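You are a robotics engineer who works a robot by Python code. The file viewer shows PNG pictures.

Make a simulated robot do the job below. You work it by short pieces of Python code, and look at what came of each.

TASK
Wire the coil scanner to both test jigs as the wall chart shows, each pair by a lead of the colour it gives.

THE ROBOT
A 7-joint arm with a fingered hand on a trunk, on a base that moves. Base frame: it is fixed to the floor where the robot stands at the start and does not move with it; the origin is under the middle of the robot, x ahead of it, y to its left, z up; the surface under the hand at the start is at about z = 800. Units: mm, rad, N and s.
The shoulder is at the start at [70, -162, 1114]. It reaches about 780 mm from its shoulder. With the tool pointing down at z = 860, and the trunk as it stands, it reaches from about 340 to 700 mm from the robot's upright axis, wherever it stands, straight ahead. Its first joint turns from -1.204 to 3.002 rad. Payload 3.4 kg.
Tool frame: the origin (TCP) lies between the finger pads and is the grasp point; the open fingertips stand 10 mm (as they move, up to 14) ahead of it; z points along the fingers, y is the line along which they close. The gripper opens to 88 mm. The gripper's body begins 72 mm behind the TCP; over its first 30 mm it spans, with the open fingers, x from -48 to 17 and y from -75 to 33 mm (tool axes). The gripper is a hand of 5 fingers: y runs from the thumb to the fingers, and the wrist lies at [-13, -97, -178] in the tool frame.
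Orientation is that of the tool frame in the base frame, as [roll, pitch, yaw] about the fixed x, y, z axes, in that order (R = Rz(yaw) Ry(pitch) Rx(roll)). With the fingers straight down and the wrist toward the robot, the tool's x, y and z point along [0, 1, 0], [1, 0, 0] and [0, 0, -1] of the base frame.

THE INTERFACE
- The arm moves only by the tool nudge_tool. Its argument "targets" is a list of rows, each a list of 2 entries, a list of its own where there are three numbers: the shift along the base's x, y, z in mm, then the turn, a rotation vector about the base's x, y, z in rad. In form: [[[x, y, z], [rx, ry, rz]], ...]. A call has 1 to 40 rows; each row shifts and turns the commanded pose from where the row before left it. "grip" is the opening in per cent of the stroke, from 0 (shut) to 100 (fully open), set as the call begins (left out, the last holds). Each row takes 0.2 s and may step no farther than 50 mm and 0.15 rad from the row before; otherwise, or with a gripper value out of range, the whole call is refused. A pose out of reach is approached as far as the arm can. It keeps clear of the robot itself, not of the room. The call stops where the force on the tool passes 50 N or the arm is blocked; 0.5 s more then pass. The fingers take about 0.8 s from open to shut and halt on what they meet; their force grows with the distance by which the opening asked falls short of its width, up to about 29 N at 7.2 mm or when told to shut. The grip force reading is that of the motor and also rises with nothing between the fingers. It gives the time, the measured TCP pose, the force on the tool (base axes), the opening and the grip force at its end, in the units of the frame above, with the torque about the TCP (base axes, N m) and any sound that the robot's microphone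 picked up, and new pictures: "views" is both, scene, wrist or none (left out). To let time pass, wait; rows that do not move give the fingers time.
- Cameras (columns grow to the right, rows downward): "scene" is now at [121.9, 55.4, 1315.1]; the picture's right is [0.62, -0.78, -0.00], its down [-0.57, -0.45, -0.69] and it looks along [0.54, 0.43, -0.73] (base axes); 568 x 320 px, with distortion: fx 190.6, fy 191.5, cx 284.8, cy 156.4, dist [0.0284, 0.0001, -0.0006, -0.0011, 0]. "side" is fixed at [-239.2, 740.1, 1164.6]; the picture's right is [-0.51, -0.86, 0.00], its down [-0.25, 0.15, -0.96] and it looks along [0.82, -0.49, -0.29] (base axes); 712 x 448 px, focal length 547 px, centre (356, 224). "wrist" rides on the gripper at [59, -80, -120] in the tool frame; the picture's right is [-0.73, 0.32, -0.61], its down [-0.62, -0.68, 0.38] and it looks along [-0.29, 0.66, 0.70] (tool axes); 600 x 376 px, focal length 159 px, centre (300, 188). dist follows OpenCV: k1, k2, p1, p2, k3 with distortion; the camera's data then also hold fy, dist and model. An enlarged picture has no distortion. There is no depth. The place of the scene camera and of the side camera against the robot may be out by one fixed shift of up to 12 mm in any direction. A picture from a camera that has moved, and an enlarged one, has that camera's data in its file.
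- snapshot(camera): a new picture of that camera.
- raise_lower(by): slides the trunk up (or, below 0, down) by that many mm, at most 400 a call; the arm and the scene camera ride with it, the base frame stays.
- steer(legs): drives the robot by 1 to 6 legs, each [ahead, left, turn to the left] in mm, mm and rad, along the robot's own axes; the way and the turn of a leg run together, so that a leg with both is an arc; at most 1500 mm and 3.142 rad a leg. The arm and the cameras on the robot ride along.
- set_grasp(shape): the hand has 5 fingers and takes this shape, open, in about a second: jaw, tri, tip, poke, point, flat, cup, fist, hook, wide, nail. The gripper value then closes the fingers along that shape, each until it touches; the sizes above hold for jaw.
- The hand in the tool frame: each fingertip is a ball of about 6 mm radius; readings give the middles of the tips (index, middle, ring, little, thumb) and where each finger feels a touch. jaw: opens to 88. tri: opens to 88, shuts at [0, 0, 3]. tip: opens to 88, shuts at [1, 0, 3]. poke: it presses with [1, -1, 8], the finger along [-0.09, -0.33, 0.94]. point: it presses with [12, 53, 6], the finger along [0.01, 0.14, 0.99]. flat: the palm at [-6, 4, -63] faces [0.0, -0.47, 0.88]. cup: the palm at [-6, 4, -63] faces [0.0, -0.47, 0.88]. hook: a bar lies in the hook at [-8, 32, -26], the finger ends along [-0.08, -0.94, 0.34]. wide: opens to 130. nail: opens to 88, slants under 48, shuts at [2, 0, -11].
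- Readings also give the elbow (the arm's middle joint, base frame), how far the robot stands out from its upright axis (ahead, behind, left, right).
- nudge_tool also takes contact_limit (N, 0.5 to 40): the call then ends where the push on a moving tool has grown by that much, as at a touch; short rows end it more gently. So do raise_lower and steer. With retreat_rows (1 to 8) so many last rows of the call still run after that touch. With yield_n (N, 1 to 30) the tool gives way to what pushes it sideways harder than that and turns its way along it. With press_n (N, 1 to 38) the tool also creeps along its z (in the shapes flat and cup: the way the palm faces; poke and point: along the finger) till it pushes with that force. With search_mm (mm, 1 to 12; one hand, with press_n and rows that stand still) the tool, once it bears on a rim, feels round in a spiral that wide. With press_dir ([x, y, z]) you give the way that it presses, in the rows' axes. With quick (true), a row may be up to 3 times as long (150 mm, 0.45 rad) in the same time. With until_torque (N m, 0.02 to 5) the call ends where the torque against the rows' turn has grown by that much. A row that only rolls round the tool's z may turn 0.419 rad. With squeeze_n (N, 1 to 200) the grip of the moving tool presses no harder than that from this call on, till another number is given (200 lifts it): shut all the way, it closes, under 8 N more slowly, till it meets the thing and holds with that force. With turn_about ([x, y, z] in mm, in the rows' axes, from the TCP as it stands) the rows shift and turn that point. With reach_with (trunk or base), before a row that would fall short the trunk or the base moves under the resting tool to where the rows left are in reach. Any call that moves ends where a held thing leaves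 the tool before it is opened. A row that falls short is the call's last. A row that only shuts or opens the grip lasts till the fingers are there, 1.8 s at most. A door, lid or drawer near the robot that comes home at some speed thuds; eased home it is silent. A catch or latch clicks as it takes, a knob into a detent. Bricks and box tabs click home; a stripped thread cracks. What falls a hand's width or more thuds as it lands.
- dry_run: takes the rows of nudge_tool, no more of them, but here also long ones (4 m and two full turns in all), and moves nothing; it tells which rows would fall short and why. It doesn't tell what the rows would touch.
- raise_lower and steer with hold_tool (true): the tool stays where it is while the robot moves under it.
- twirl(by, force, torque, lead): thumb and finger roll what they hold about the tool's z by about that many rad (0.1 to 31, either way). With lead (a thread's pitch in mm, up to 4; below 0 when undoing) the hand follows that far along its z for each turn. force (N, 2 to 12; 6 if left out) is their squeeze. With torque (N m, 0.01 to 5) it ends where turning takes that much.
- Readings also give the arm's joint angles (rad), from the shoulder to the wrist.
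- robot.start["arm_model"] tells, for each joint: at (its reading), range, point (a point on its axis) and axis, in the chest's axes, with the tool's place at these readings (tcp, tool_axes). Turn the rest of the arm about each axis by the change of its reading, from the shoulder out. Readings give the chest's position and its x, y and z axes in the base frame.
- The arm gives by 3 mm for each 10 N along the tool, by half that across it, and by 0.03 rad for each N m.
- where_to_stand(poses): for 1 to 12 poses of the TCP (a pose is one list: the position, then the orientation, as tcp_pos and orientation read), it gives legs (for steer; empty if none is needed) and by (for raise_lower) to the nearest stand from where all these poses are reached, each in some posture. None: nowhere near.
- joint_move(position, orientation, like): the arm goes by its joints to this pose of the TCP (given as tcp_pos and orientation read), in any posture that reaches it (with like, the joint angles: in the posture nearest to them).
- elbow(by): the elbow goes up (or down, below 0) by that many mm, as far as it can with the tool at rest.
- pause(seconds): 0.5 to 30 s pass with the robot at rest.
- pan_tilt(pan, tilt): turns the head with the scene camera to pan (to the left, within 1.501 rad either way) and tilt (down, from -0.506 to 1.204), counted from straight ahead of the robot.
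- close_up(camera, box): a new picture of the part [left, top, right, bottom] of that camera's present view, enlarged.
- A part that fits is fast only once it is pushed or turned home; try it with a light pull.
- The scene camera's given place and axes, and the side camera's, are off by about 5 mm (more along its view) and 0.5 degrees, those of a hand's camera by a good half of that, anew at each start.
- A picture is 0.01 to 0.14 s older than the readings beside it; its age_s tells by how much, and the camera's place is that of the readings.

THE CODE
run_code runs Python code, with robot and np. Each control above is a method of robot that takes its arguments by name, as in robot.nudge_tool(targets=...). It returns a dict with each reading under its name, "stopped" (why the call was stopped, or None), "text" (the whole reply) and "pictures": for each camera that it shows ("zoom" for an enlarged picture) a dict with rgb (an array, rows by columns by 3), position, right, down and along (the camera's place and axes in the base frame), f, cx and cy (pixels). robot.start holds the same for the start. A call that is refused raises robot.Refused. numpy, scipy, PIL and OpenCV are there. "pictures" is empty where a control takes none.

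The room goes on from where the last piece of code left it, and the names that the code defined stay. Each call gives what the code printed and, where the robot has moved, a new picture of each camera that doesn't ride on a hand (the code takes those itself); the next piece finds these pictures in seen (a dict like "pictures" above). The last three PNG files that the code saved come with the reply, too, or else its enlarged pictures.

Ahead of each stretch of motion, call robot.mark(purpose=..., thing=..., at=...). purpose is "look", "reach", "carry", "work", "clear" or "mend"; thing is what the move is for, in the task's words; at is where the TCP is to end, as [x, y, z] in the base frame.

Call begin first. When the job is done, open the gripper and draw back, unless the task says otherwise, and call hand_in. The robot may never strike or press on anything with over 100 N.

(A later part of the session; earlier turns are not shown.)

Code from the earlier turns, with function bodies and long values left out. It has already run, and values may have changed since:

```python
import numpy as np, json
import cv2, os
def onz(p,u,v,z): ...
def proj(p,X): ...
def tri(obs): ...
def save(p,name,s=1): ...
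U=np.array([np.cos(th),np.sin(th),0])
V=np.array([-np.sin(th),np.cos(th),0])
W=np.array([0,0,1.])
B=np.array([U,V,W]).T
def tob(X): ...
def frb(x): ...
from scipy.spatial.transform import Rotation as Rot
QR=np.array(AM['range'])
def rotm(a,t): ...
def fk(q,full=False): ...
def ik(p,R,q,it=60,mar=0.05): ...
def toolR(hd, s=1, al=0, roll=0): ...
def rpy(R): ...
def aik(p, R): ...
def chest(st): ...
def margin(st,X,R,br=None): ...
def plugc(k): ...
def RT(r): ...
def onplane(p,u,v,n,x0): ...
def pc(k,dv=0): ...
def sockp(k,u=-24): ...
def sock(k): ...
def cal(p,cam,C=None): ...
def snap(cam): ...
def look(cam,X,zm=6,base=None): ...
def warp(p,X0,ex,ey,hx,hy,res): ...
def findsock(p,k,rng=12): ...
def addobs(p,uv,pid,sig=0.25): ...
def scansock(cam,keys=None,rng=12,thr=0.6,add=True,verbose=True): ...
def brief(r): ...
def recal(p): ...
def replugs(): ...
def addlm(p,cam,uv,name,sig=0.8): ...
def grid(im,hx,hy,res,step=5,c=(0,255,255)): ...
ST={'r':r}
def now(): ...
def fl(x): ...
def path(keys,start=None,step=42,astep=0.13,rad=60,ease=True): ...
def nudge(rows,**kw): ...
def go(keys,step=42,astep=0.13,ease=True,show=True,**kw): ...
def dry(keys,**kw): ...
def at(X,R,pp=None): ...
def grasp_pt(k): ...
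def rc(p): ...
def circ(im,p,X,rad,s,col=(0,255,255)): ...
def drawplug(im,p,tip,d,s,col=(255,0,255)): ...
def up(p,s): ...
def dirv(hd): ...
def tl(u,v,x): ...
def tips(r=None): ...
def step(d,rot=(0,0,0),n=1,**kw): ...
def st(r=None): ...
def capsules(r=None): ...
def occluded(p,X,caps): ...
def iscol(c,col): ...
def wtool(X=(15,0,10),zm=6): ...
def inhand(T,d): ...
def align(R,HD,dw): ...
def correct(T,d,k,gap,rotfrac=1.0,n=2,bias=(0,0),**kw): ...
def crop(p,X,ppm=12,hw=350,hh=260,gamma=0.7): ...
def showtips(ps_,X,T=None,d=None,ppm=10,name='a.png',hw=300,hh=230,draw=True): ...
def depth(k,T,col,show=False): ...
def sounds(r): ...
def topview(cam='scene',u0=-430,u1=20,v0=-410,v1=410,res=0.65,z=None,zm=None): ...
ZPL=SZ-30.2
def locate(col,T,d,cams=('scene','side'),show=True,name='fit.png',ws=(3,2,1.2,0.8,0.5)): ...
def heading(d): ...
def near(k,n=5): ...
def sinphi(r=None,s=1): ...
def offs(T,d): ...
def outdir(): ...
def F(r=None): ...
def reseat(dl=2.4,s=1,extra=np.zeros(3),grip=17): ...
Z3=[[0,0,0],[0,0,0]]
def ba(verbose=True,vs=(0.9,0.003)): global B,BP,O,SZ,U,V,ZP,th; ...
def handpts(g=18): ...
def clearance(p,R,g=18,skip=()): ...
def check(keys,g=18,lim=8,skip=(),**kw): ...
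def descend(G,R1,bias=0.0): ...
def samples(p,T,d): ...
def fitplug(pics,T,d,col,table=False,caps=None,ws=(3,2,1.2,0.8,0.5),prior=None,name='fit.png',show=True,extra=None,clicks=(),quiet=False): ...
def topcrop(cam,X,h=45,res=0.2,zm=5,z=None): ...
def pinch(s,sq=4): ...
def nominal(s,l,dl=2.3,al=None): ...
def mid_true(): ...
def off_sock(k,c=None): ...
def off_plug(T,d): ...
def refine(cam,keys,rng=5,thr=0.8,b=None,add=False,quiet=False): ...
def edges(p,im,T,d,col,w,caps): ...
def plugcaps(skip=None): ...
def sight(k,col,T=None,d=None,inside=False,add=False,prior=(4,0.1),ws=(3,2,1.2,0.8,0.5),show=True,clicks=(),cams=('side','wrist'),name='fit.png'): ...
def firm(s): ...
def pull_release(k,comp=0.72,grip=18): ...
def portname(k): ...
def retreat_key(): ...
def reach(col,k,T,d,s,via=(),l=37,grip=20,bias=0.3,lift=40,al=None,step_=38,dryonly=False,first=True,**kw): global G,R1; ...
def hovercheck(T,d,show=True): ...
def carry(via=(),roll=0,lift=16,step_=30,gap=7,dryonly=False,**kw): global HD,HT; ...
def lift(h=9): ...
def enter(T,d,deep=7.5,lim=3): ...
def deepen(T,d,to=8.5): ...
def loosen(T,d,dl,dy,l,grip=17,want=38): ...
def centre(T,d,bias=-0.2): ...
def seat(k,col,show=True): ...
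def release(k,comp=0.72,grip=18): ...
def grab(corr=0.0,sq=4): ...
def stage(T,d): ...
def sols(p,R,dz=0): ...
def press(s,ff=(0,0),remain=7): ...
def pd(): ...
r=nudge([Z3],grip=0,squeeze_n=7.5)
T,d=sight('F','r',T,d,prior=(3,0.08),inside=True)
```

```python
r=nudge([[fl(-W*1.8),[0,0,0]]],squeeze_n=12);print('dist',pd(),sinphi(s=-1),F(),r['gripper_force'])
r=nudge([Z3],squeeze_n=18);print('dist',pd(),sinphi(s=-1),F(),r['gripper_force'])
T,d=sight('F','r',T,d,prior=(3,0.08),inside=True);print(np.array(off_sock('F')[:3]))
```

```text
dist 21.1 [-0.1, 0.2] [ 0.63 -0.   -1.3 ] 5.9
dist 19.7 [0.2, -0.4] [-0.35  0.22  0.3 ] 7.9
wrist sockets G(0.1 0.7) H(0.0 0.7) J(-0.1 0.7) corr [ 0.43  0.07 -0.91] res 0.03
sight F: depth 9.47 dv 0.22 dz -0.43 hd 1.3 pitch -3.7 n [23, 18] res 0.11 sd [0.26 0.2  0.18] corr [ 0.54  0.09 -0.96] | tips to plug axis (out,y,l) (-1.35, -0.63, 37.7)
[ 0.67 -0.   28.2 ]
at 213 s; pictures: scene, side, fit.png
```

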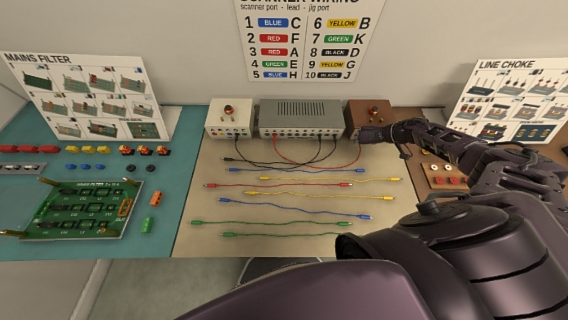

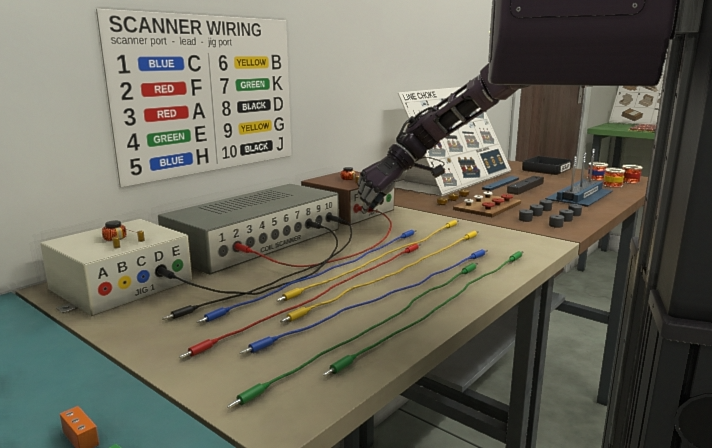

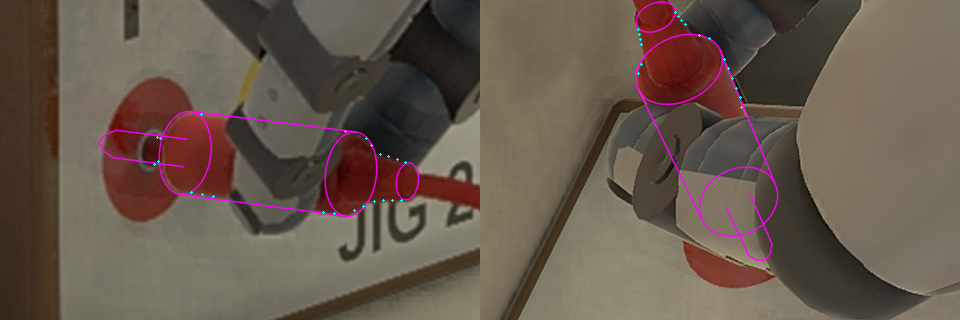

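```python
r=nudge([[fl(-W*0.6),[0,0,0]]],squeeze_n=27);print('dist',pd(),sinphi(s=-1),F(),r['gripper_force'])
ok=press(-1,ff=(-0.1,0.0),remain=6.5);print(ok,now()['gripper_force'])
```

```text
dist 19.0 [-0.3, 0.8] [ 2.27 -1.09  0.  ] 11.7
 push [-9.69  2.56 -0.1 ] [] u -26.5 [0.2, 0.2] dist 17.8
 push [-9.76  2.05 -0.8 ] ['heard: snap'] u -23.7 [-0.3, -0.1] dist 17.8
 home [-14.15   2.49   0.1 ] u -23.2
True 27.2
at 216 s; pictures: scene, side
```

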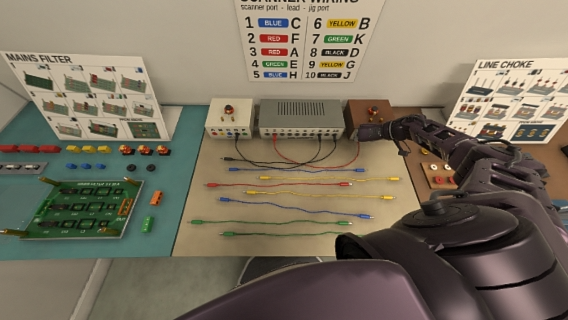

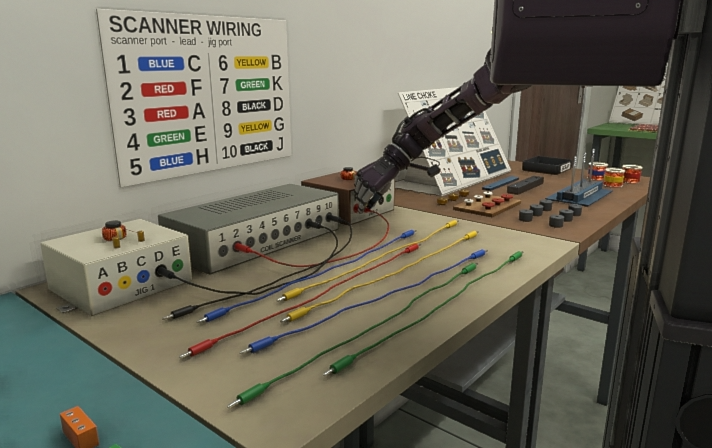

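```python
pull_release('F')
dep,n,im=seat('F','r');print(dep,n)
save(im,'s.png')
tv=topview('side',u0=-230,res=0.7,zm=3);save(tv,'tv.png')
```

```text
pull [ 2.53 -0.33 -2.5 ] [] tips [ -23.55 -224.58  835.73]
open 15.2 [-0.38 -0.19 -0.4 ]
15.999529559694283 [17]
at 218 s; pictures: scene, side, s.png, tv.png
```

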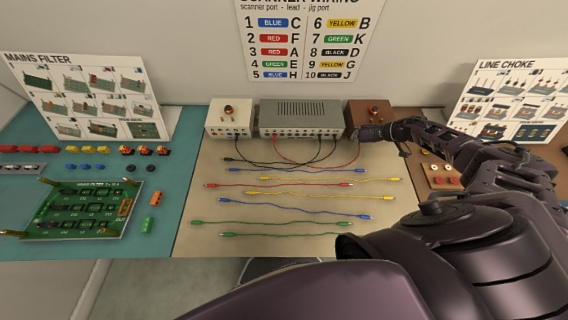

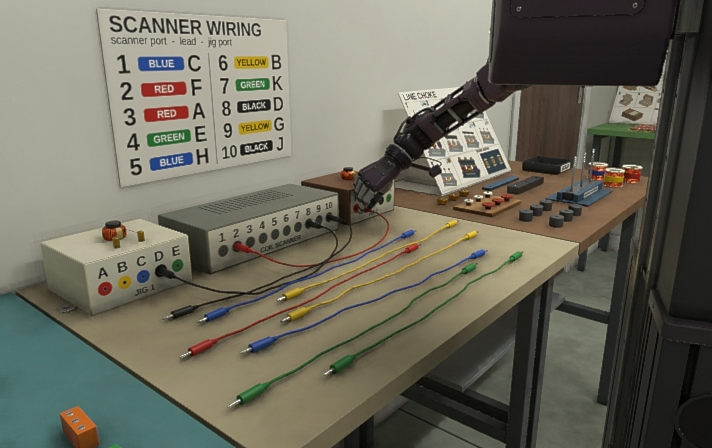

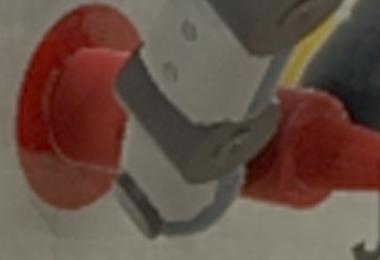

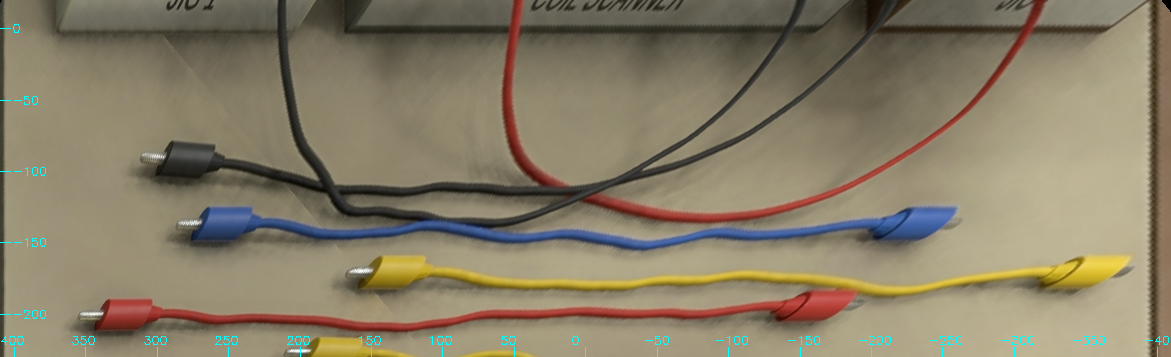

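```python
def whole(k,T,d,s,via=(),cvia=(),roll=0,l=37,al=32,lift=40,first=True):
    G=T-d*l;G[2]=ZPL;R1=toolR(heading(d),s,al,0);HT,HD=nominal(s,l+0.3,al=al);HT[1]=-0.3;Ri=toolR(0,s,al,roll)
    keys=([retreat_key()] if first else [])+[at(frb(x),toolR(h,ss,al,0)) if not isinstance(h,np.ndarray) else at(frb(x),h) for x,h,ss in via]+[at(G+W*lift,R1),at(G+W*1,R1),at(G+W*18,R1)]
    keys+=[at(frb(x),toolR(h,s,al,ro)) for x,h,ro in cvia]+[at(sock(k)-U*7,Ri,HT),at(sock(k)+U*28,Ri,HT)]
    rows=[];R_,p_=RT(now())
    for p,R in keys:
        rows.append([fl(p-p_),fl(Rot.from_matrix(R@R_.T).as_rotvec())]);p_,R_=p,R
    r=robot.dry_run(targets=rows);print('whole:',len(rows),'rows;',r['text'].split('fingertips at')[0][:500].strip());return r
T,d=locate('b',frb([-137,-262,0]),dirv(-90),cams=('side','scene'));print(tob(T),heading(d))
r=whole('H',T,d,-1,via=[([-85,-225,865],-45,-1)],cvia=[([-100,-265,845],-45,0)]);print(r.keys())
reach('b','H',T,d,-1,via=[([-85,-225,865],-45,-1)],dryonly=True)
```

```text
fit tip [-141.81 -252.93  806.55] hd -89.9 pitch 0.0 n [62, 62] med res 0.08 sd [0.07 0.12 0.  ]
[-141.81 -252.93  806.55] -89.87692472078744
whole: 8 rows; every row is in reach
dict_keys(['stopped', 'text', 'every row is in reach', 'fingertips at the last pose, as now bent (base frame)', 'pictures'])
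clear: {'plugF': (2.3, 'index', 0.02)} | every row is in reach
at 218 s; pictures: scene, side, fit.png
```

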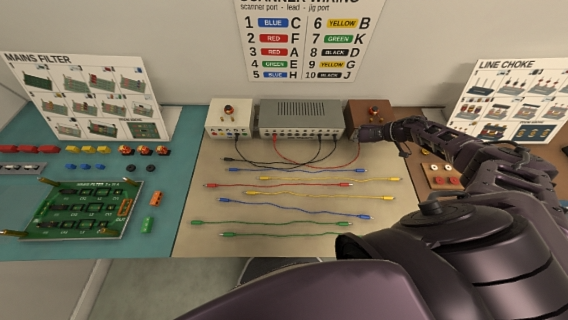

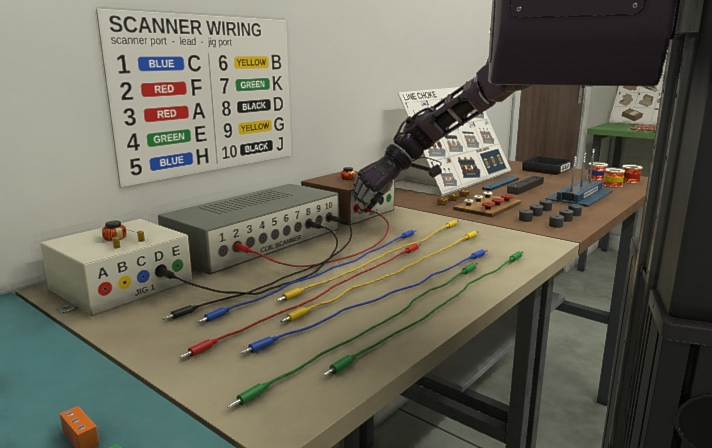

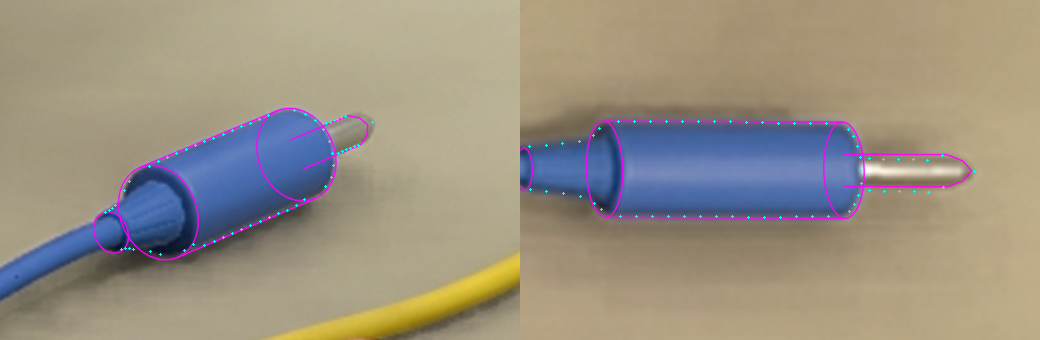

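```python
reach('b','H',T,d,-1,via=[([-85,-225,868],-45,-1)])
c=hovercheck(T,d)
```

```text
clear: {'plugF': (2.3, 'index', 0.02)} | every row is in reach
go 14 rows; err [-1.99 -1.42  0.81] [-0.54  0.22 -0.  ] F [-0.31  0.95 -0.6 ] gap 15.6 0.1 q [-0.21  0.98 -0.52  1.92 -0.16 -1.33  1.04] cz 1281.9 stop None
hover: wrist-vs-fixed lateral 0.9 along 1.0, hd diff -0.1 n [37]; tips lateral off -2.5, height 13.5
at 222 s; pictures: scene, side, h.png
```

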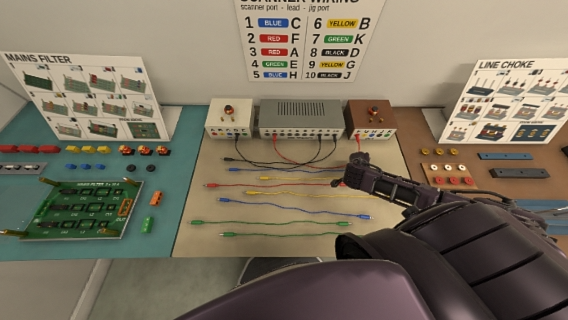

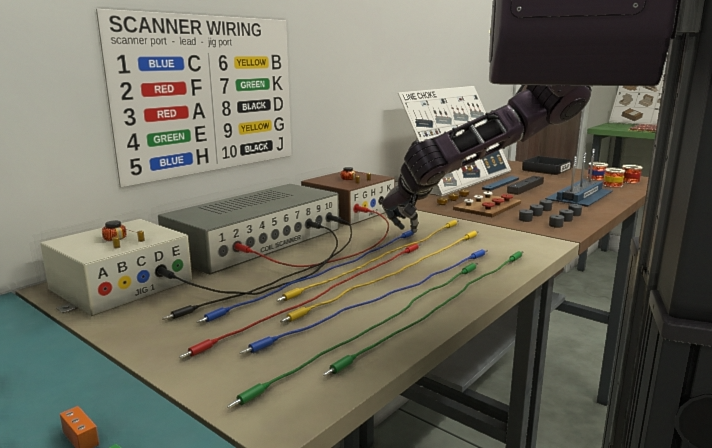

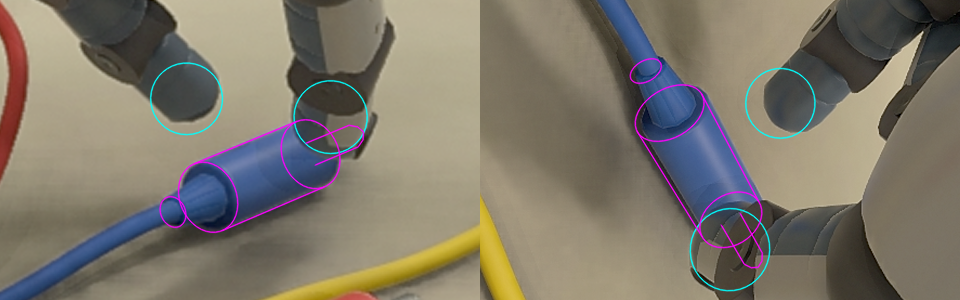

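```python
def carrydry(via=(),roll=0,lift=16,step_=30):
    k,s=ST['k'],ST['s'];HT,HD=nominal(s,ST['l']+0.3,al=ST['al']);Ri=toolR(0,s,ST['al'],roll);Rc,pc_=RT(now())
    keys=[(pc_+W*lift,Rc)]+[at(frb(x),toolR(h,s,ST['al'],ro)) for x,h,ro in via]+[at(sock(k)-U*7,Ri,HT)]
    rows=path(keys,step=step_,astep=0.13)+[[fl(U*9),[0,0,0]]]*4
    r=robot.dry_run(targets=rows[-40:] if len(rows)<=40 else path(keys,step=45,astep=0.15)+[[fl(U*18),[0,0,0]]]*2);t=r['text'].split('fingertips at')[0].strip();print('carry+push:',len(rows),t[:400]);return t.startswith('every row is in reach')
ok=grab(c)
if ok: print(carrydry(via=[([-100,-265,845],-45,0)]));carry(via=[([-100,-265,845],-45,0)],dryonly=True)
```

```text
touch down: height 0.4 F [-0.32  0.    0.  ] [None, None, None, None, [2.4, -18.8, 9.9]] stop
pinch dist 21.6 gap 8.1 gf 3.6 below [0.1, 2.0] F [0.32 0.95 0.2 ] [ 1.4 10.3  4.4] [ -0.2 -11.1   2.1]
carry+push: 18 every row is in reach
True
clear: {} | every row is in reach
at 226 s; pictures: scene, side
```

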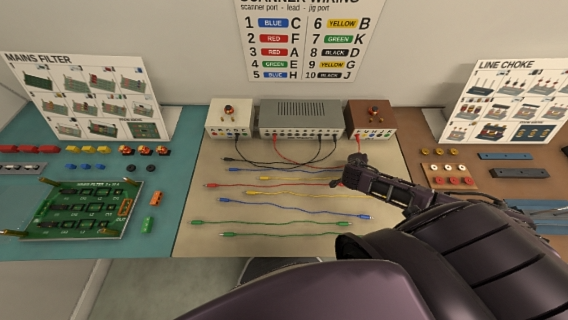

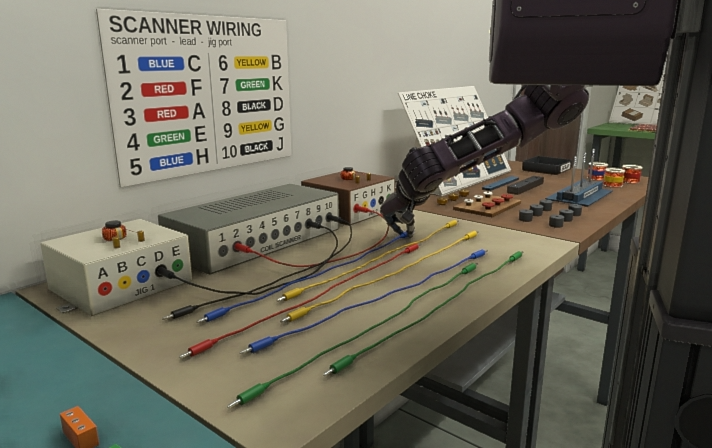

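```python
T,d=carry(via=[([-100,-265,845],-45,0)])
print(dry([(RT(now())[1]+U*34,RT(now())[0])],step=8)[:60])
```

```text
clear: {} | every row is in reach
go 14 rows; err [ 1.42 -0.37 -1.17] [ 0.32  0.03 -0.32] F [-0.38 -0.19  0.1 ] gap 7.6 3.9 q [-0.06  1.04 -0.13  0.96 -0.97  0.95  0.71] cz 1280.6 stop None
held: gap 7.6 [0.9, 0.8]
wrist sockets J(0.6 -0.6) K(0.3 -0.6) corr [ 0.91 -0.29  0.17] res 0.05
sight H: depth -6.11 dv -1.34 dz -0.36 hd -3.0 pitch 3.2 n [39, 21] res 0.11 sd [0.25 0.45 0.24] corr [ 0.92 -0.3   0.16] | tips to plug axis (out,y,l) (2.77, 0.58, 35.2)
every row is in reach
fingertips at the last pose, as now be
at 229 s; pictures: scene, side, fit.png
```

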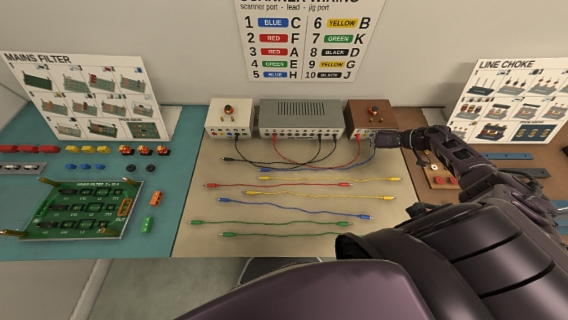

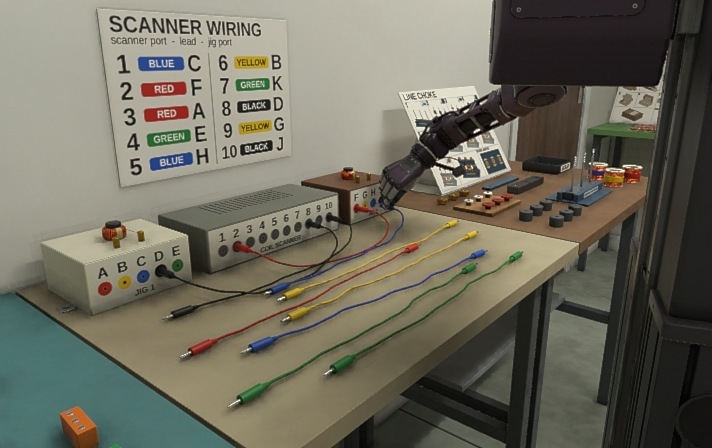

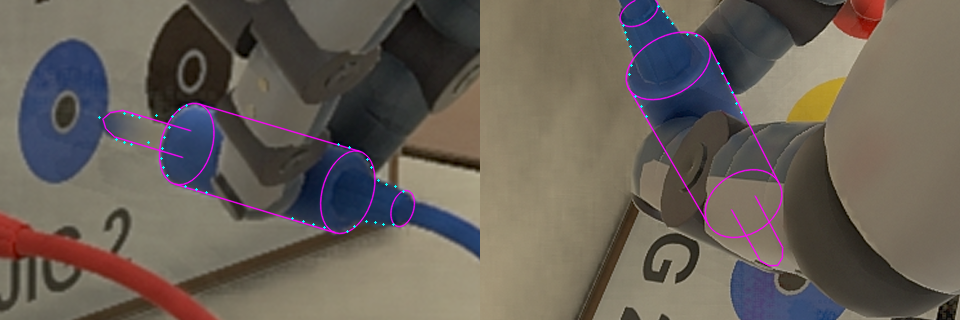

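```python
def stage(T,d):
    T,d=enter(T,d)
    if (T-sock(ST['k']))@U<3.5: print('NOT IN');return T,d,False
    dl,dy,l=off_plug(T,d)
    if dl>4.6 or pd()<16: print('pinch shallow',dl,pd());return T,d,False
    T=deepen(T,d)
    T,d=loosen(T,d,np.clip(dl,1.5,3.5),0,l);print('to socket axis',np.array(off_sock(ST['k'])[:3]));return T,d,(T-sock(ST['k']))@U>7
T,d,ok=stage(T,d);print(ok)
```

```text
enter: depth by arm 5.7 F [-2.46  0.52 -0.1 ] gap 6.7 3.5 [0.1, 2.0] 
wrist sockets J(-0.1 -0.4) K(-0.2 -0.4) corr [0.21 0.19 0.26] res 0.02
sight H: depth 4.69 dv -0.13 dz 0.17 hd -0.6 pitch 2.1 n [39, 18] res 0.08 sd [0.19 0.19 0.14] corr [-0.14  0.1   0.42] | tips to plug axis (out,y,l) (5.18, 1.4, 35.1)
pinch shallow 5.18 18.7
False
at 231 s; pictures: scene, side, fit.png
```

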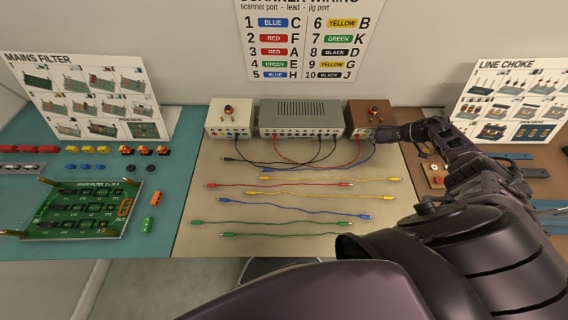

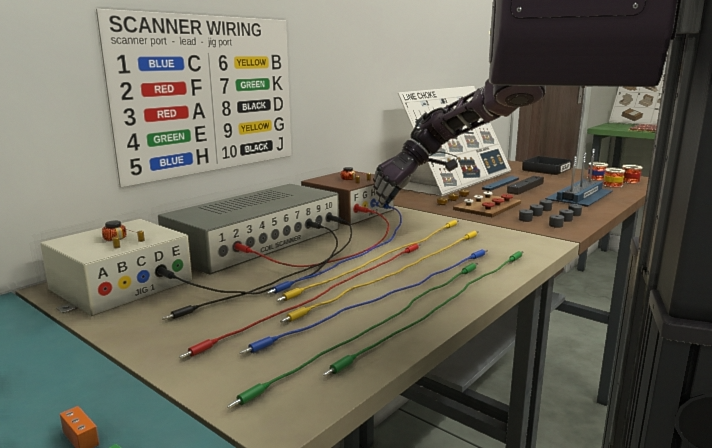

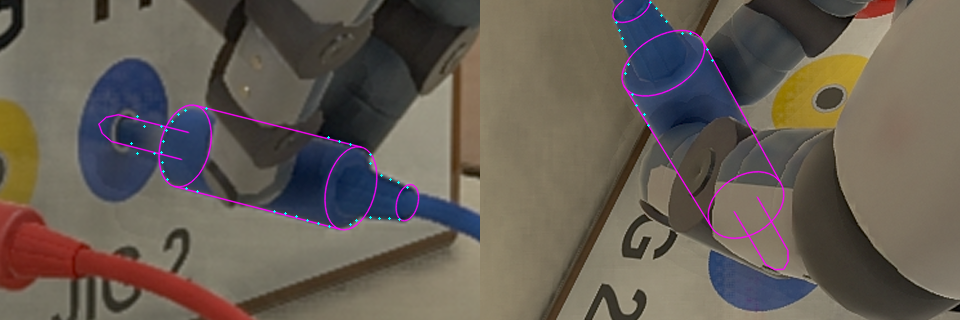

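```python
def deepen(T,d,to=8.5,sq=7.5):
    k,s=ST['k'],ST['s'];dep=(T-sock(k))@U;ST['lat2']=np.zeros(2)
    if dep>=7.5: return T
    f0=max(0,-F()[0]);du=(to-dep)+(4.5-f0)*0.6;lat=np.array([-0.4,-0.8]) if s<0 else (outdir()*0.8)@B[:,1:];ST['lat2']=lat*0
    r=nudge([[fl(np.r_[du,lat]@B.T/2),[0,0,0]]]*2,squeeze_n=sq)
    print('deepen: F',F(),'dist %.1f'%pd(),r['gripper_force'],sinphi(s=s));return T+U*(to-dep)*(1 if pd()>14 else 0.4)
T=deepen(T,d)
T,d=loosen(T,d,3.0,0,35.1);print('to socket axis',np.array(off_sock(ST['k'])[:3]))
```

```text
deepen: F [-2.34  0.58  1.6 ] dist 11.1 1.4 [1.9, 5.4]
loose: gap 16.8 F [-0.22  0.6  -0.3 ]
wrist sockets J(-0.3 -0.7) K(-0.4 -0.7) corr [0.21 0.4  0.56] res 0.01
sight H: depth 4.36 dv -0.22 dz 0.05 hd -2.2 pitch 4.4 n [33, 28] res 0.12 sd [0.24 0.19 0.15] corr [-0.49  0.23  1.02] | tips to plug axis (out,y,l) (2.58, 1.97, 32.9)
to socket axis [ 0.05  0.97 28.7 ]
at 234 s; pictures: scene, side, fit.png
```

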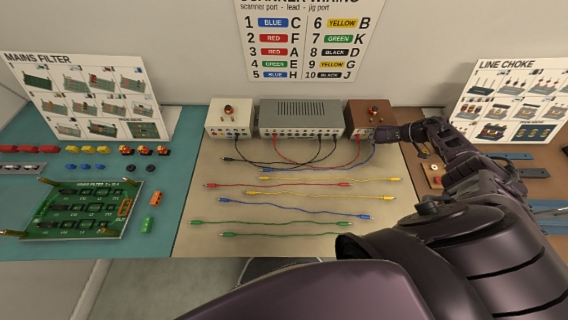

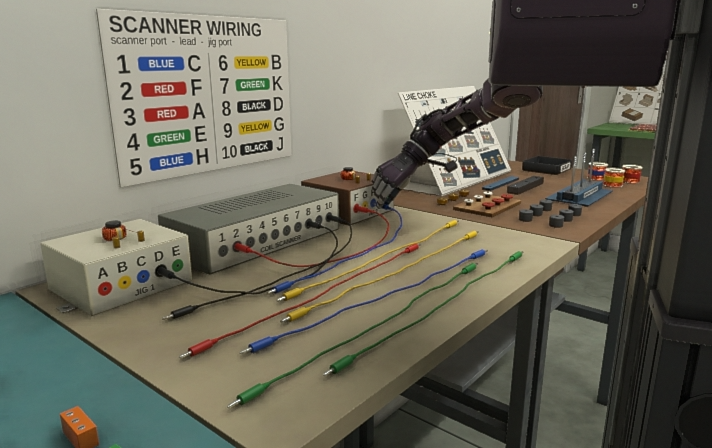

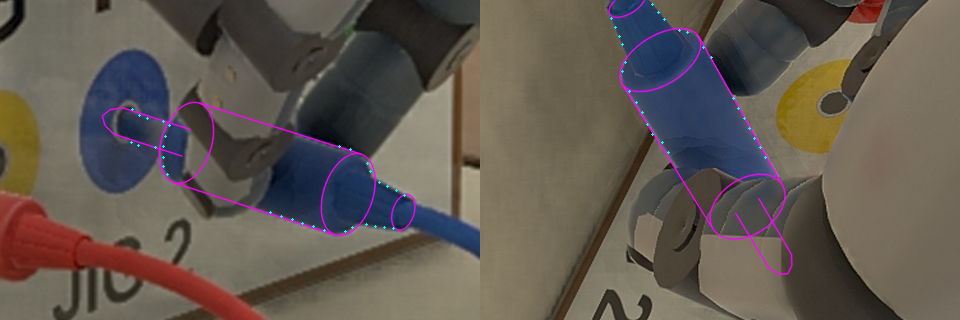

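```python
dl,dy,l=off_plug(T,d);yv=off_sock('H')[3]
o=outdir()*(dl+0.3)+yv*dy*0.8-d*(54-l)
robot.mark(purpose='work',thing='blue lead, plug into H',at=fl(np.array(now()['tcp_pos'])+o+U*16+W*3.5))
r=nudge([[fl(o*0.55),[0,0,0]],[fl(o*0.45),[0,0,0]]]);print(off_plug(T,d))
r=nudge([Z3],grip=0,squeeze_n=4);print('dist',pd(),sinphi(s=-1),F(),r['gripper_force'])
T,d=sight('H','b',T,d,prior=(3,0.08),inside=True);print(np.array(off_sock('H')[:3]))
showtips([look('side',T-d*45,6),look('wrist',T-d*45,5.5)],T-d*45,T,d,7,hw=240,hh=150,name='h.png')
```

```text
(0.18, -0.93, 53.5)
dist 14.9 [-0.4, 0.0] [-0.03  0.85 -0.9 ] 4.5
wrist sockets J(-0.2 0.2) K(-0.1 0.2) corr [-0.45  0.05  0.04] res 0.03
sight H: depth 3.83 dv -0.07 dz 0.16 hd -1.8 pitch 4.7 n [42, 0] res 0.04 sd [0.64 0.19 0.16] corr [-0.47  0.05  0.04] | tips to plug axis (out,y,l) (-1.02, 0.09, 53.4)
[-5.3  -1.5  49.29]
at 236 s; pictures: scene, side, fit.png, h.png
```

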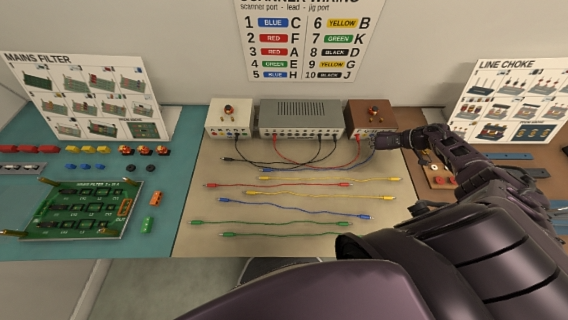

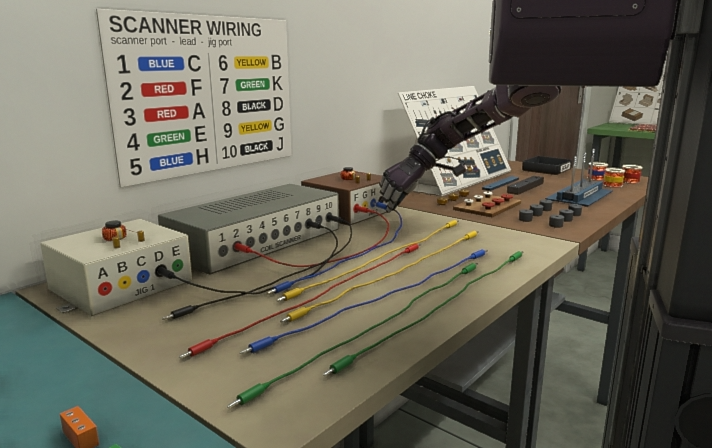

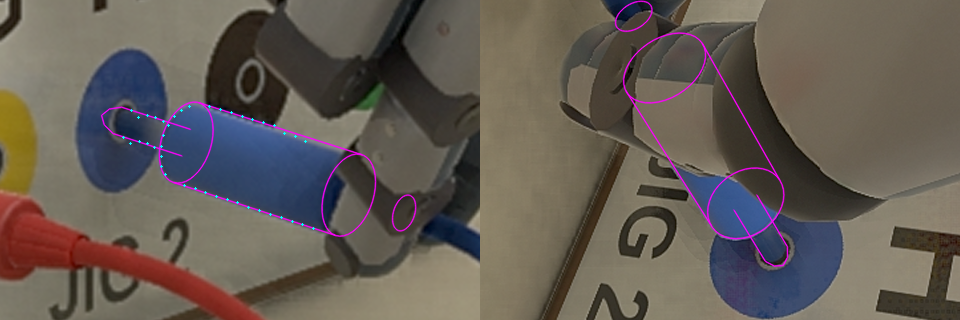

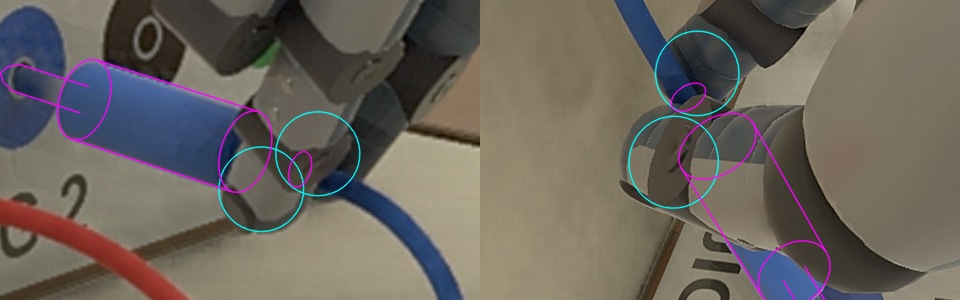

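```python
a,b,_,yv=off_sock('H')
o=outdir()*(a+1.0)+yv*b*0.9
r=nudge([[fl(o+U*1.0),[0,0,0]],[fl(U*3.5),[0,0,0]],[fl(U*3.5),[0,0,0]]],squeeze_n=6);print('dist',pd(),sinphi(s=-1),F(),r['gripper_force'])
T,d=sight('H','b',sock('H')+U*8,U,prior=(3,0.08),inside=True);print(np.array(off_sock('H')[:3]))
```

```text
dist 13.5 [-1.2, 0.2] [-3.38  0.62 -0.4 ] 6.4
wrist sockets J(-1.6 -0.1) K(-1.5 0.0) corr [-0.26  1.47  0.16] res 0.03
sight H: depth 9.86 dv 0.05 dz -0.00 hd 0.3 pitch -0.0 n [31, 0] res 0.09 sd [0.54 0.52 0.24] corr [-0.18  1.5   0.12] | tips to plug axis (out,y,l) (-1.9, -0.68, 54.8)
[-1.89 -0.4  44.9 ]
at 237 s; pictures: scene, side, fit.png
```

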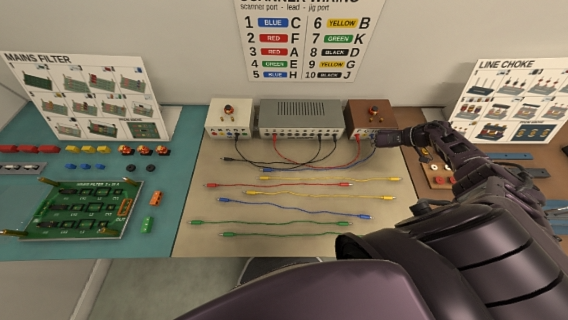

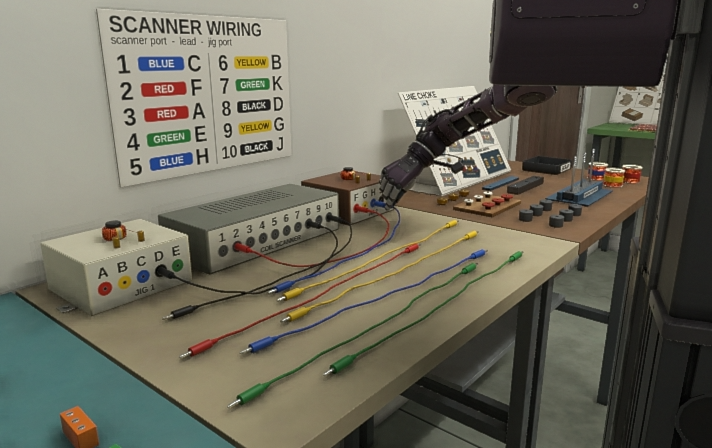

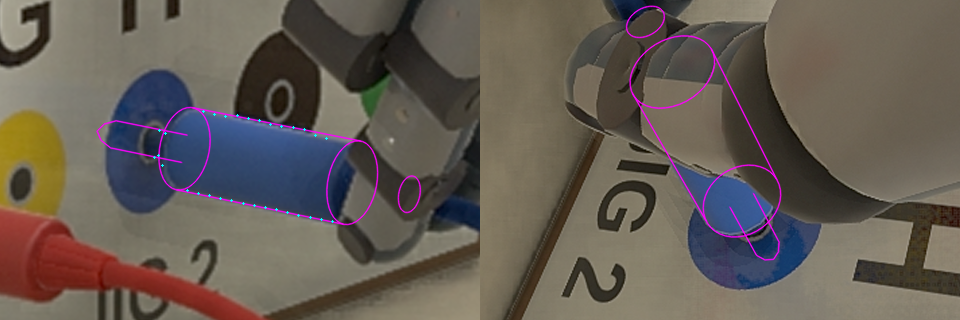

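```python
def press2(s,ff=(0,0),remain=6,sq=12,f0=None):
    tot=np.zeros(3);f0=max(0,-F()[0]);seq=[(remain+(9-f0)*0.55,9-f0,3),(4,4,1),(2.5,2,1),(2.5,1,1),(2,1,1),(2,1,1)];snapd=False
    for i,(du,df,n) in enumerate(seq):
        f=F() if i else np.zeros(3)
        lat=np.array(ff)*df+np.clip(f[1:]*0.45,-2,2)*(np.abs(f[1:])>1.2);dd=np.r_[du,lat];tot+=dd
        r=step(dd,n=n,**({'squeeze_n':sq} if i==0 else {}));snapd=bool(sounds(r))
        print(' push',F(),sounds(r),'u %.1f'%tob(sum(tips())/2)[0],sinphi(s=s),'dist',pd(),r['gripper_force'])
        if snapd or F()[0]<-22 or pd()<9.5: break
    if snapd and F()[0]>-11 and pd()>9.5:
        du=np.clip((13+F()[0])*0.6+1.0,2,4.5);r=step([du,*(np.array(ff)*2)]);tot+=np.r_[du,np.array(ff)*2];print(' home',F(),'u %.1f'%tob(sum(tips())/2)[0],pd())
    ST['lat']=tot[1:];return snapd
ok=press2(-1,ff=(-0.15,0.08),remain=6,sq=10);print(ok)
dep,n,im=seat('H','b');print(dep,n);save(im,'s.png')
```

```text
push [-9.54  1.76 -0.7 ] [] u -39.3 [-0.7, -1.3] dist 11.9 10.2
 push [-11.92   0.99  -1.7 ] ['heard: snap'] u -37.9 [-0.2, -1.3] dist 12.3 10.1
True
15.566621324907404 [19]
at 239 s; pictures: scene, side, s.png
```

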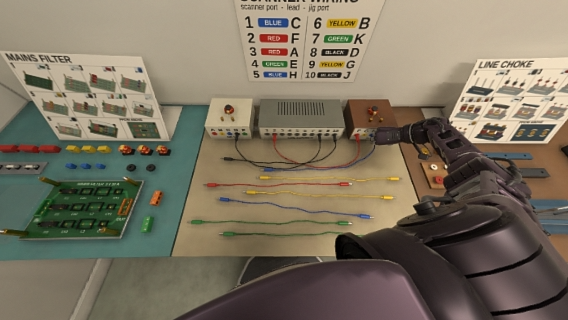

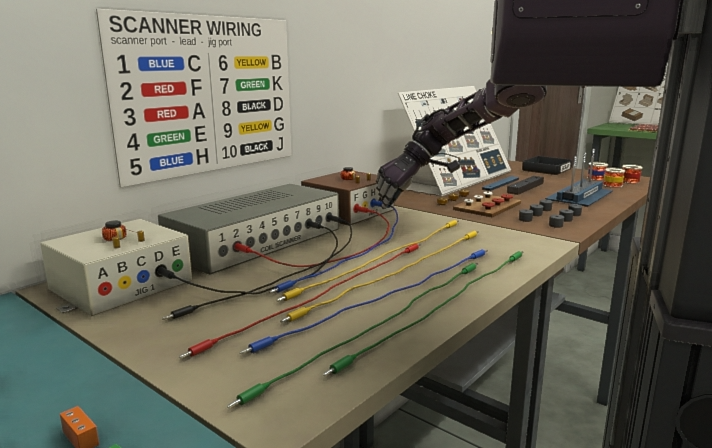

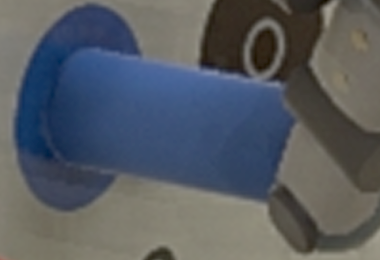

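```python
r=step([2.5,0,0]);print(F(),pd())
pull_release('H',comp=0.68)
dep,n,im=seat('H','b');print(dep,n);save(im,'s.png')
tv=topview('side',u0=-230,res=0.7,zm=3);save(tv,'tv.png')
```

```text
[-12.9    1.21   0.6 ] 14.0
pull [ 0.42  1.23 -0.8 ] [] tips [ -37.53 -285.95  834.9 ]
open 16.7 [-0.51 -1.2  -0.6 ]
15.273565428957141 [15]
at 242 s; pictures: scene, side, s.png, tv.png
```

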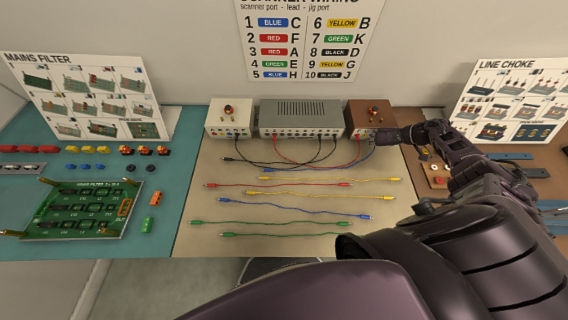

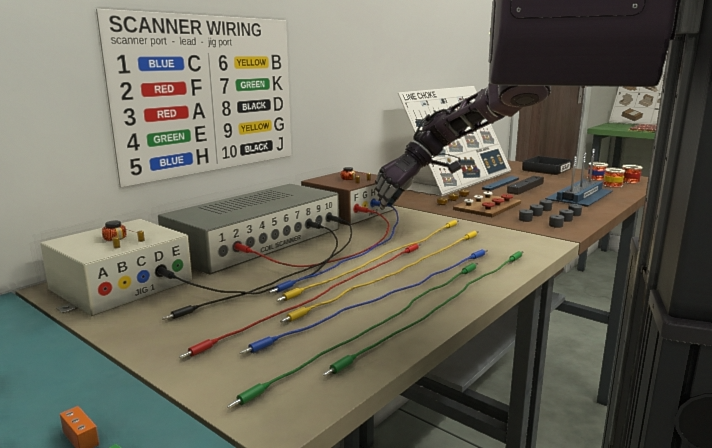

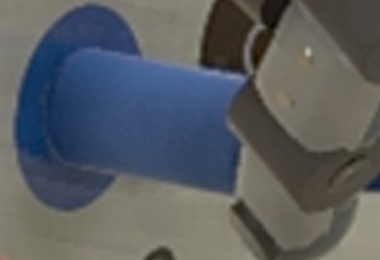

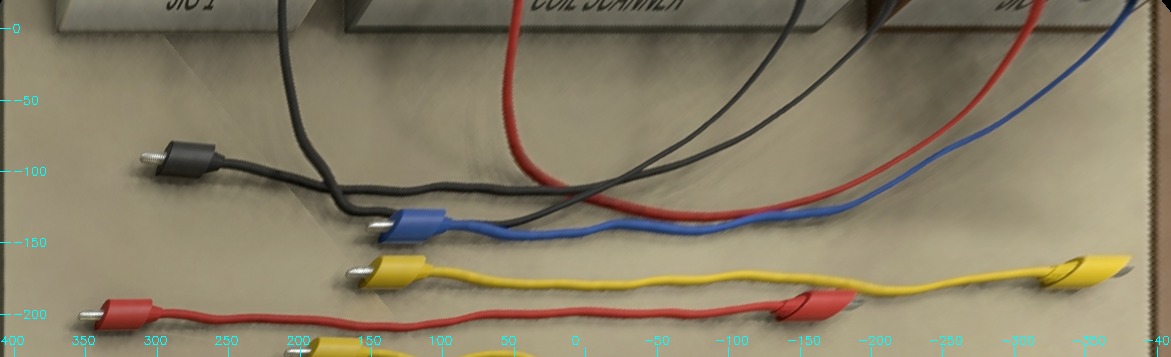

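```python
def tile(cam,X,zm,size=(520,330)):
    p=look(cam,frb(X),zm);return cv2.resize(p['rgb'],size,interpolation=cv2.INTER_CUBIC)
a=np.hstack([tile('scene',[-110,-10,810],4),tile('side',[-110,-10,810],5)])
b=np.hstack([tile('scene',[-120,170,806],4),tile('side',[-120,170,806],5)])
save(np.vstack([a,b]),'x.png')
```

```text
at 242 s; pictures: x.png
```

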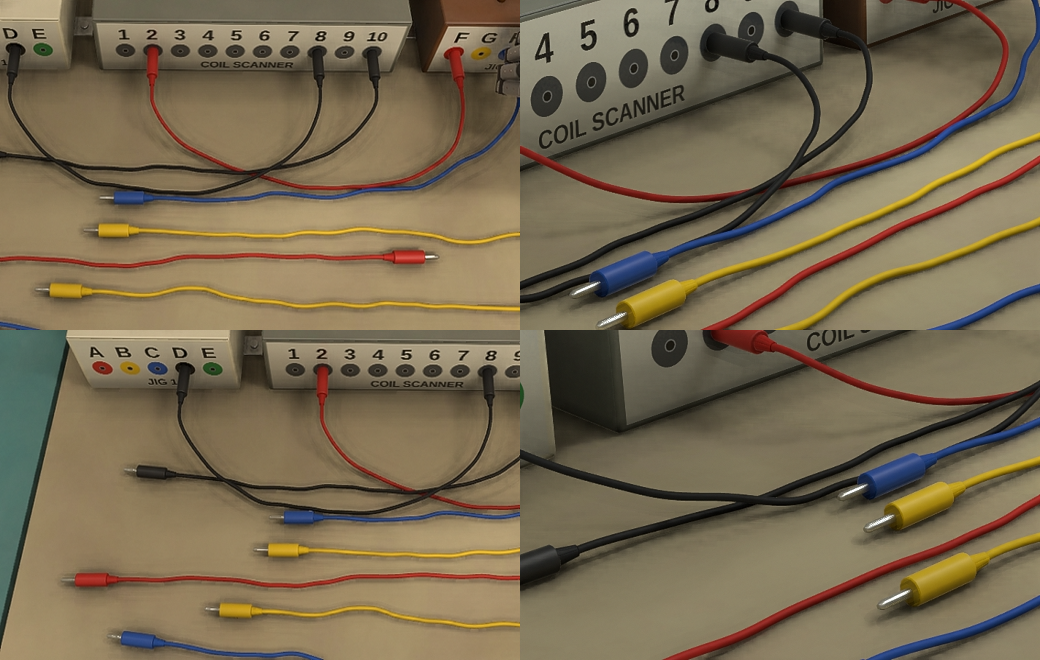

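```python
T,d=locate('k',frb([-93,315,0]),dirv(85),cams=('side','scene'));print(tob(T),heading(d))
via=[([-120,-200,900],10,-1),([-150,150,900],65,-1)]
cvia=[([-160,235,880],85,0),([-240,80,910],70,0),([-255,-130,910],40,0),([-170,-290,875],5,0)]
for al in (32,27):
    whole('J',T,d,-1,via=via,cvia=cvia,al=al)
    reach('k','J',T,d,-1,via=via,al=al,dryonly=True,step_=45)
```

```text
fit tip [-97.57 315.15 806.55] hd 88.4 pitch 0.0 n [51, 53] med res 0.16 sd [0.1  0.1  0.01]
[-97.57 315.15 806.55] 88.35856276677302
whole: 12 rows; would fall short: row 4, 5, 6 (row 4: joint 6 at its end (1 is at the shoulder); short by 20.0 mm and 0.052 rad; another posture of the arm reaches the last pose; with reach_with the robot looks for a place from which the rows are in reach)
clear: {'scanner': (5.7, 'cam', 1.0), 'plugH': (5.8, 'index', 0.01)} | would fall short: row 15, 16 (row 15: joint 6 at its end (1 is at the shoulder); short by 23.0 mm and 0.052 rad; the last pose is in reach with the trunk moved by -100.0 mm; with reach_with the robot looks for a place from which the rows are in reach)
whole: 12 rows; would fall short: row 4, 5, 6, 12 (row 4: joint 6 at its end (1 is at the shoulder); short by 24.0 mm and 0.07 rad; the last pose is in reach with the trunk moved by -150.0 mm; with reach_with the robot looks for a place from which the rows are in reach)
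clear: {'plugH': (5.8, 'index', 0.01)} | would fall short: row 15, 16 (row 15: joint 6 at its end (1 is at the shoulder); short by 28.0 mm and 0.07 rad; the last pose is in reach with the trunk moved by -100.0 mm; with reach_with the robot looks for a place from which the rows are in reach)
at 242 s; pictures: scene, side, fit.png
```

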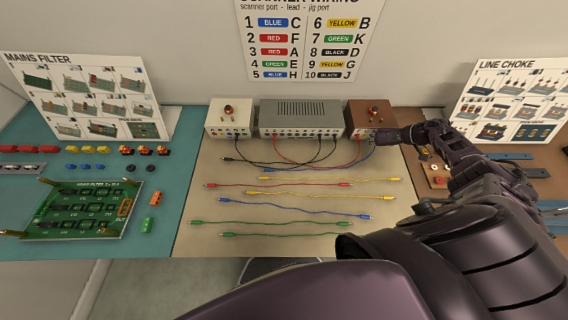

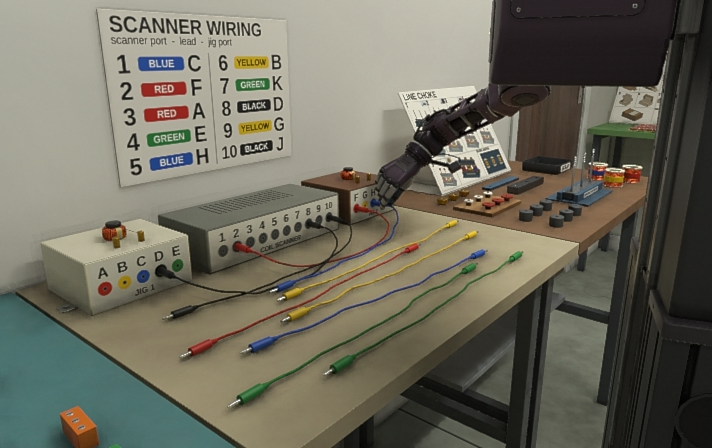

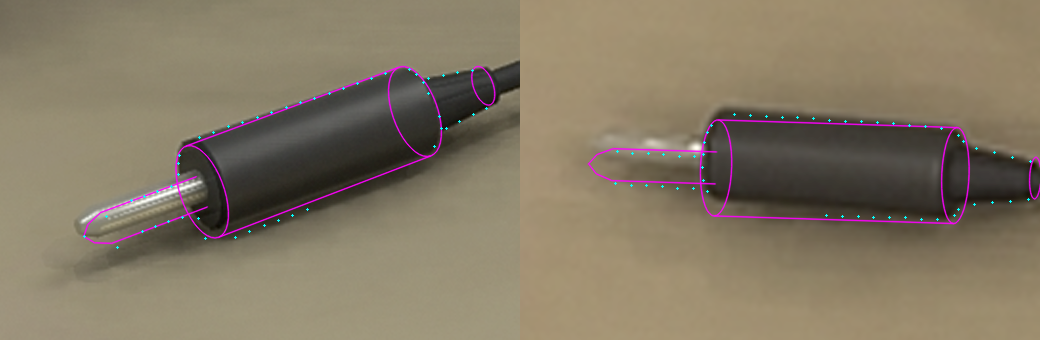

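```python
r=now();cb=tob(r['chest position']);print(cb,r['robot x, y, heading'])
def marg(X,R,z):
    c=np.array(now()['chest position']);c[2]=z;Rc=np.array(now()['chest axes']).T
    Q,E=aik(Rc.T@(X-c),Rc.T@R)
    if len(Q)==0:return (-9,-9)
    m=np.minimum(Q-QR[:,0],QR[:,1]-Q).min(1);m=np.minimum(m,(Q[:,3]-0.3));m=np.minimum(m,(E[:,2]+c[2]-930)/200);m=np.minimum(m,(np.hypot(E[:,0]-30,E[:,1])-200)/200)
    return m.max()
picks={'k2L':(-95,315,86),'b1L':(-143,155,90),'y1L':(-175,171,90),'y1R':(-176,-370,-90),'r2L':(-205,358,90),'r2R':(-199,-184,-90),'y2L':(-230,214,90),'y2R':(-248,-327,-90),'b2L':(-254,303,83),'b2R':(-316,-235,-97),'g1L':(-332,382,90),'g1R':(-335,-160,-90),'g2L':(-368,273,90),'g2R':(-371,-269,-90)}
Zs=[1130,1160,1190,1220,1250,1280,1310,1340];print('     ',Zs)
for n,(u,v,h) in picks.items():
    G_=frb([u,v,ZPL])-dirv(h)*37;p,R=at(G_,toolR(h,-1,32,0));print(n,np.round([np.max(marg(p,R,z)) for z in Zs],2))
HT0,_=nominal(-1,37.3);HT0[1]=-0.3
for k in ['A','B','C','E','1','3','5','7','9','G','J','K']:
    p,R=at(sock(k)+U*10,toolR(0,-1,32,0),HT0);print(k,'  ',np.round([np.max(marg(p,R,z)) for z in Zs],2))
```

```text
[-580.64   51.18 1280.8 ] [126.1, 210.9, 0.674]
      [1130, 1160, 1190, 1220, 1250, 1280, 1310, 1340]
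k2L [ 0.21  0.18  0.09 -9.   -9.   -9.   -9.   -9.  ]
b1L [0.36 0.38 0.38 0.37 0.36 0.35 0.3  0.16]
y1L [0.43 0.44 0.45 0.45 0.47 0.46 0.42 0.37]
y1R [0.27 0.33 0.33 0.4  0.48 0.55 0.61 0.65]
r2L [ 0.51  0.51  0.49  0.46  0.4   0.23 -9.   -9.  ]
r2R [-9.   -0.05 -0.05  0.02  0.13  0.18  0.21  0.27]
y2L [0.58 0.58 0.59 0.6  0.6  0.59 0.57 0.54]
y2R [-9.    0.1   0.19  0.29  0.4   0.41  0.44  0.47]
b2L [0.66 0.69 0.68 0.68 0.68 0.68 0.65 0.59]
b2R [-9.   -9.   -9.    0.11  0.23  0.3   0.32  0.36]
g1L [0.52 0.53 0.52 0.5  0.48 0.44 0.38 0.31]
g1R [-9.   -9.   -9.    0.09  0.21  0.26  0.26  0.26]
g2L [0.42 0.49 0.57 0.64 0.7  0.72 0.72 0.65]
g2R [-9.   -9.   -9.    0.1   0.14  0.15  0.2   0.26]
A    [ 0.59  0.57  0.55  0.51  0.47  0.4   0.16 -9.  ]
B    [0.68 0.67 0.65 0.62 0.58 0.53 0.45 0.13]
C    [0.72 0.76 0.75 0.73 0.69 0.64 0.58 0.42]
E    [0.74 0.75 0.81 0.83 0.87 0.84 0.79 0.7 ]
1    [0.66 0.71 0.78 0.85 0.9  0.98 0.99 0.92]
3    [0.59 0.65 0.71 0.79 0.88 0.97 1.06 0.99]
5    [0.58 0.63 0.69 0.77 0.86 0.96 1.07 1.01]
7    [0.6  0.66 0.72 0.8  0.88 0.98 1.1  0.98]
9    [0.67 0.73 0.79 0.87 0.96 1.06 1.04 0.9 ]
G    [0.8  0.66 0.78 0.79 0.77 0.73 0.56 0.34]
J    [ 0.57  0.56  0.57  0.55  0.51  0.34 -9.   -9.  ]
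K    [ 0.45  0.44  0.43  0.39  0.26 -9.   -9.   -9.  ]
at 242 s; pictures: none, as the robot has not moved
```

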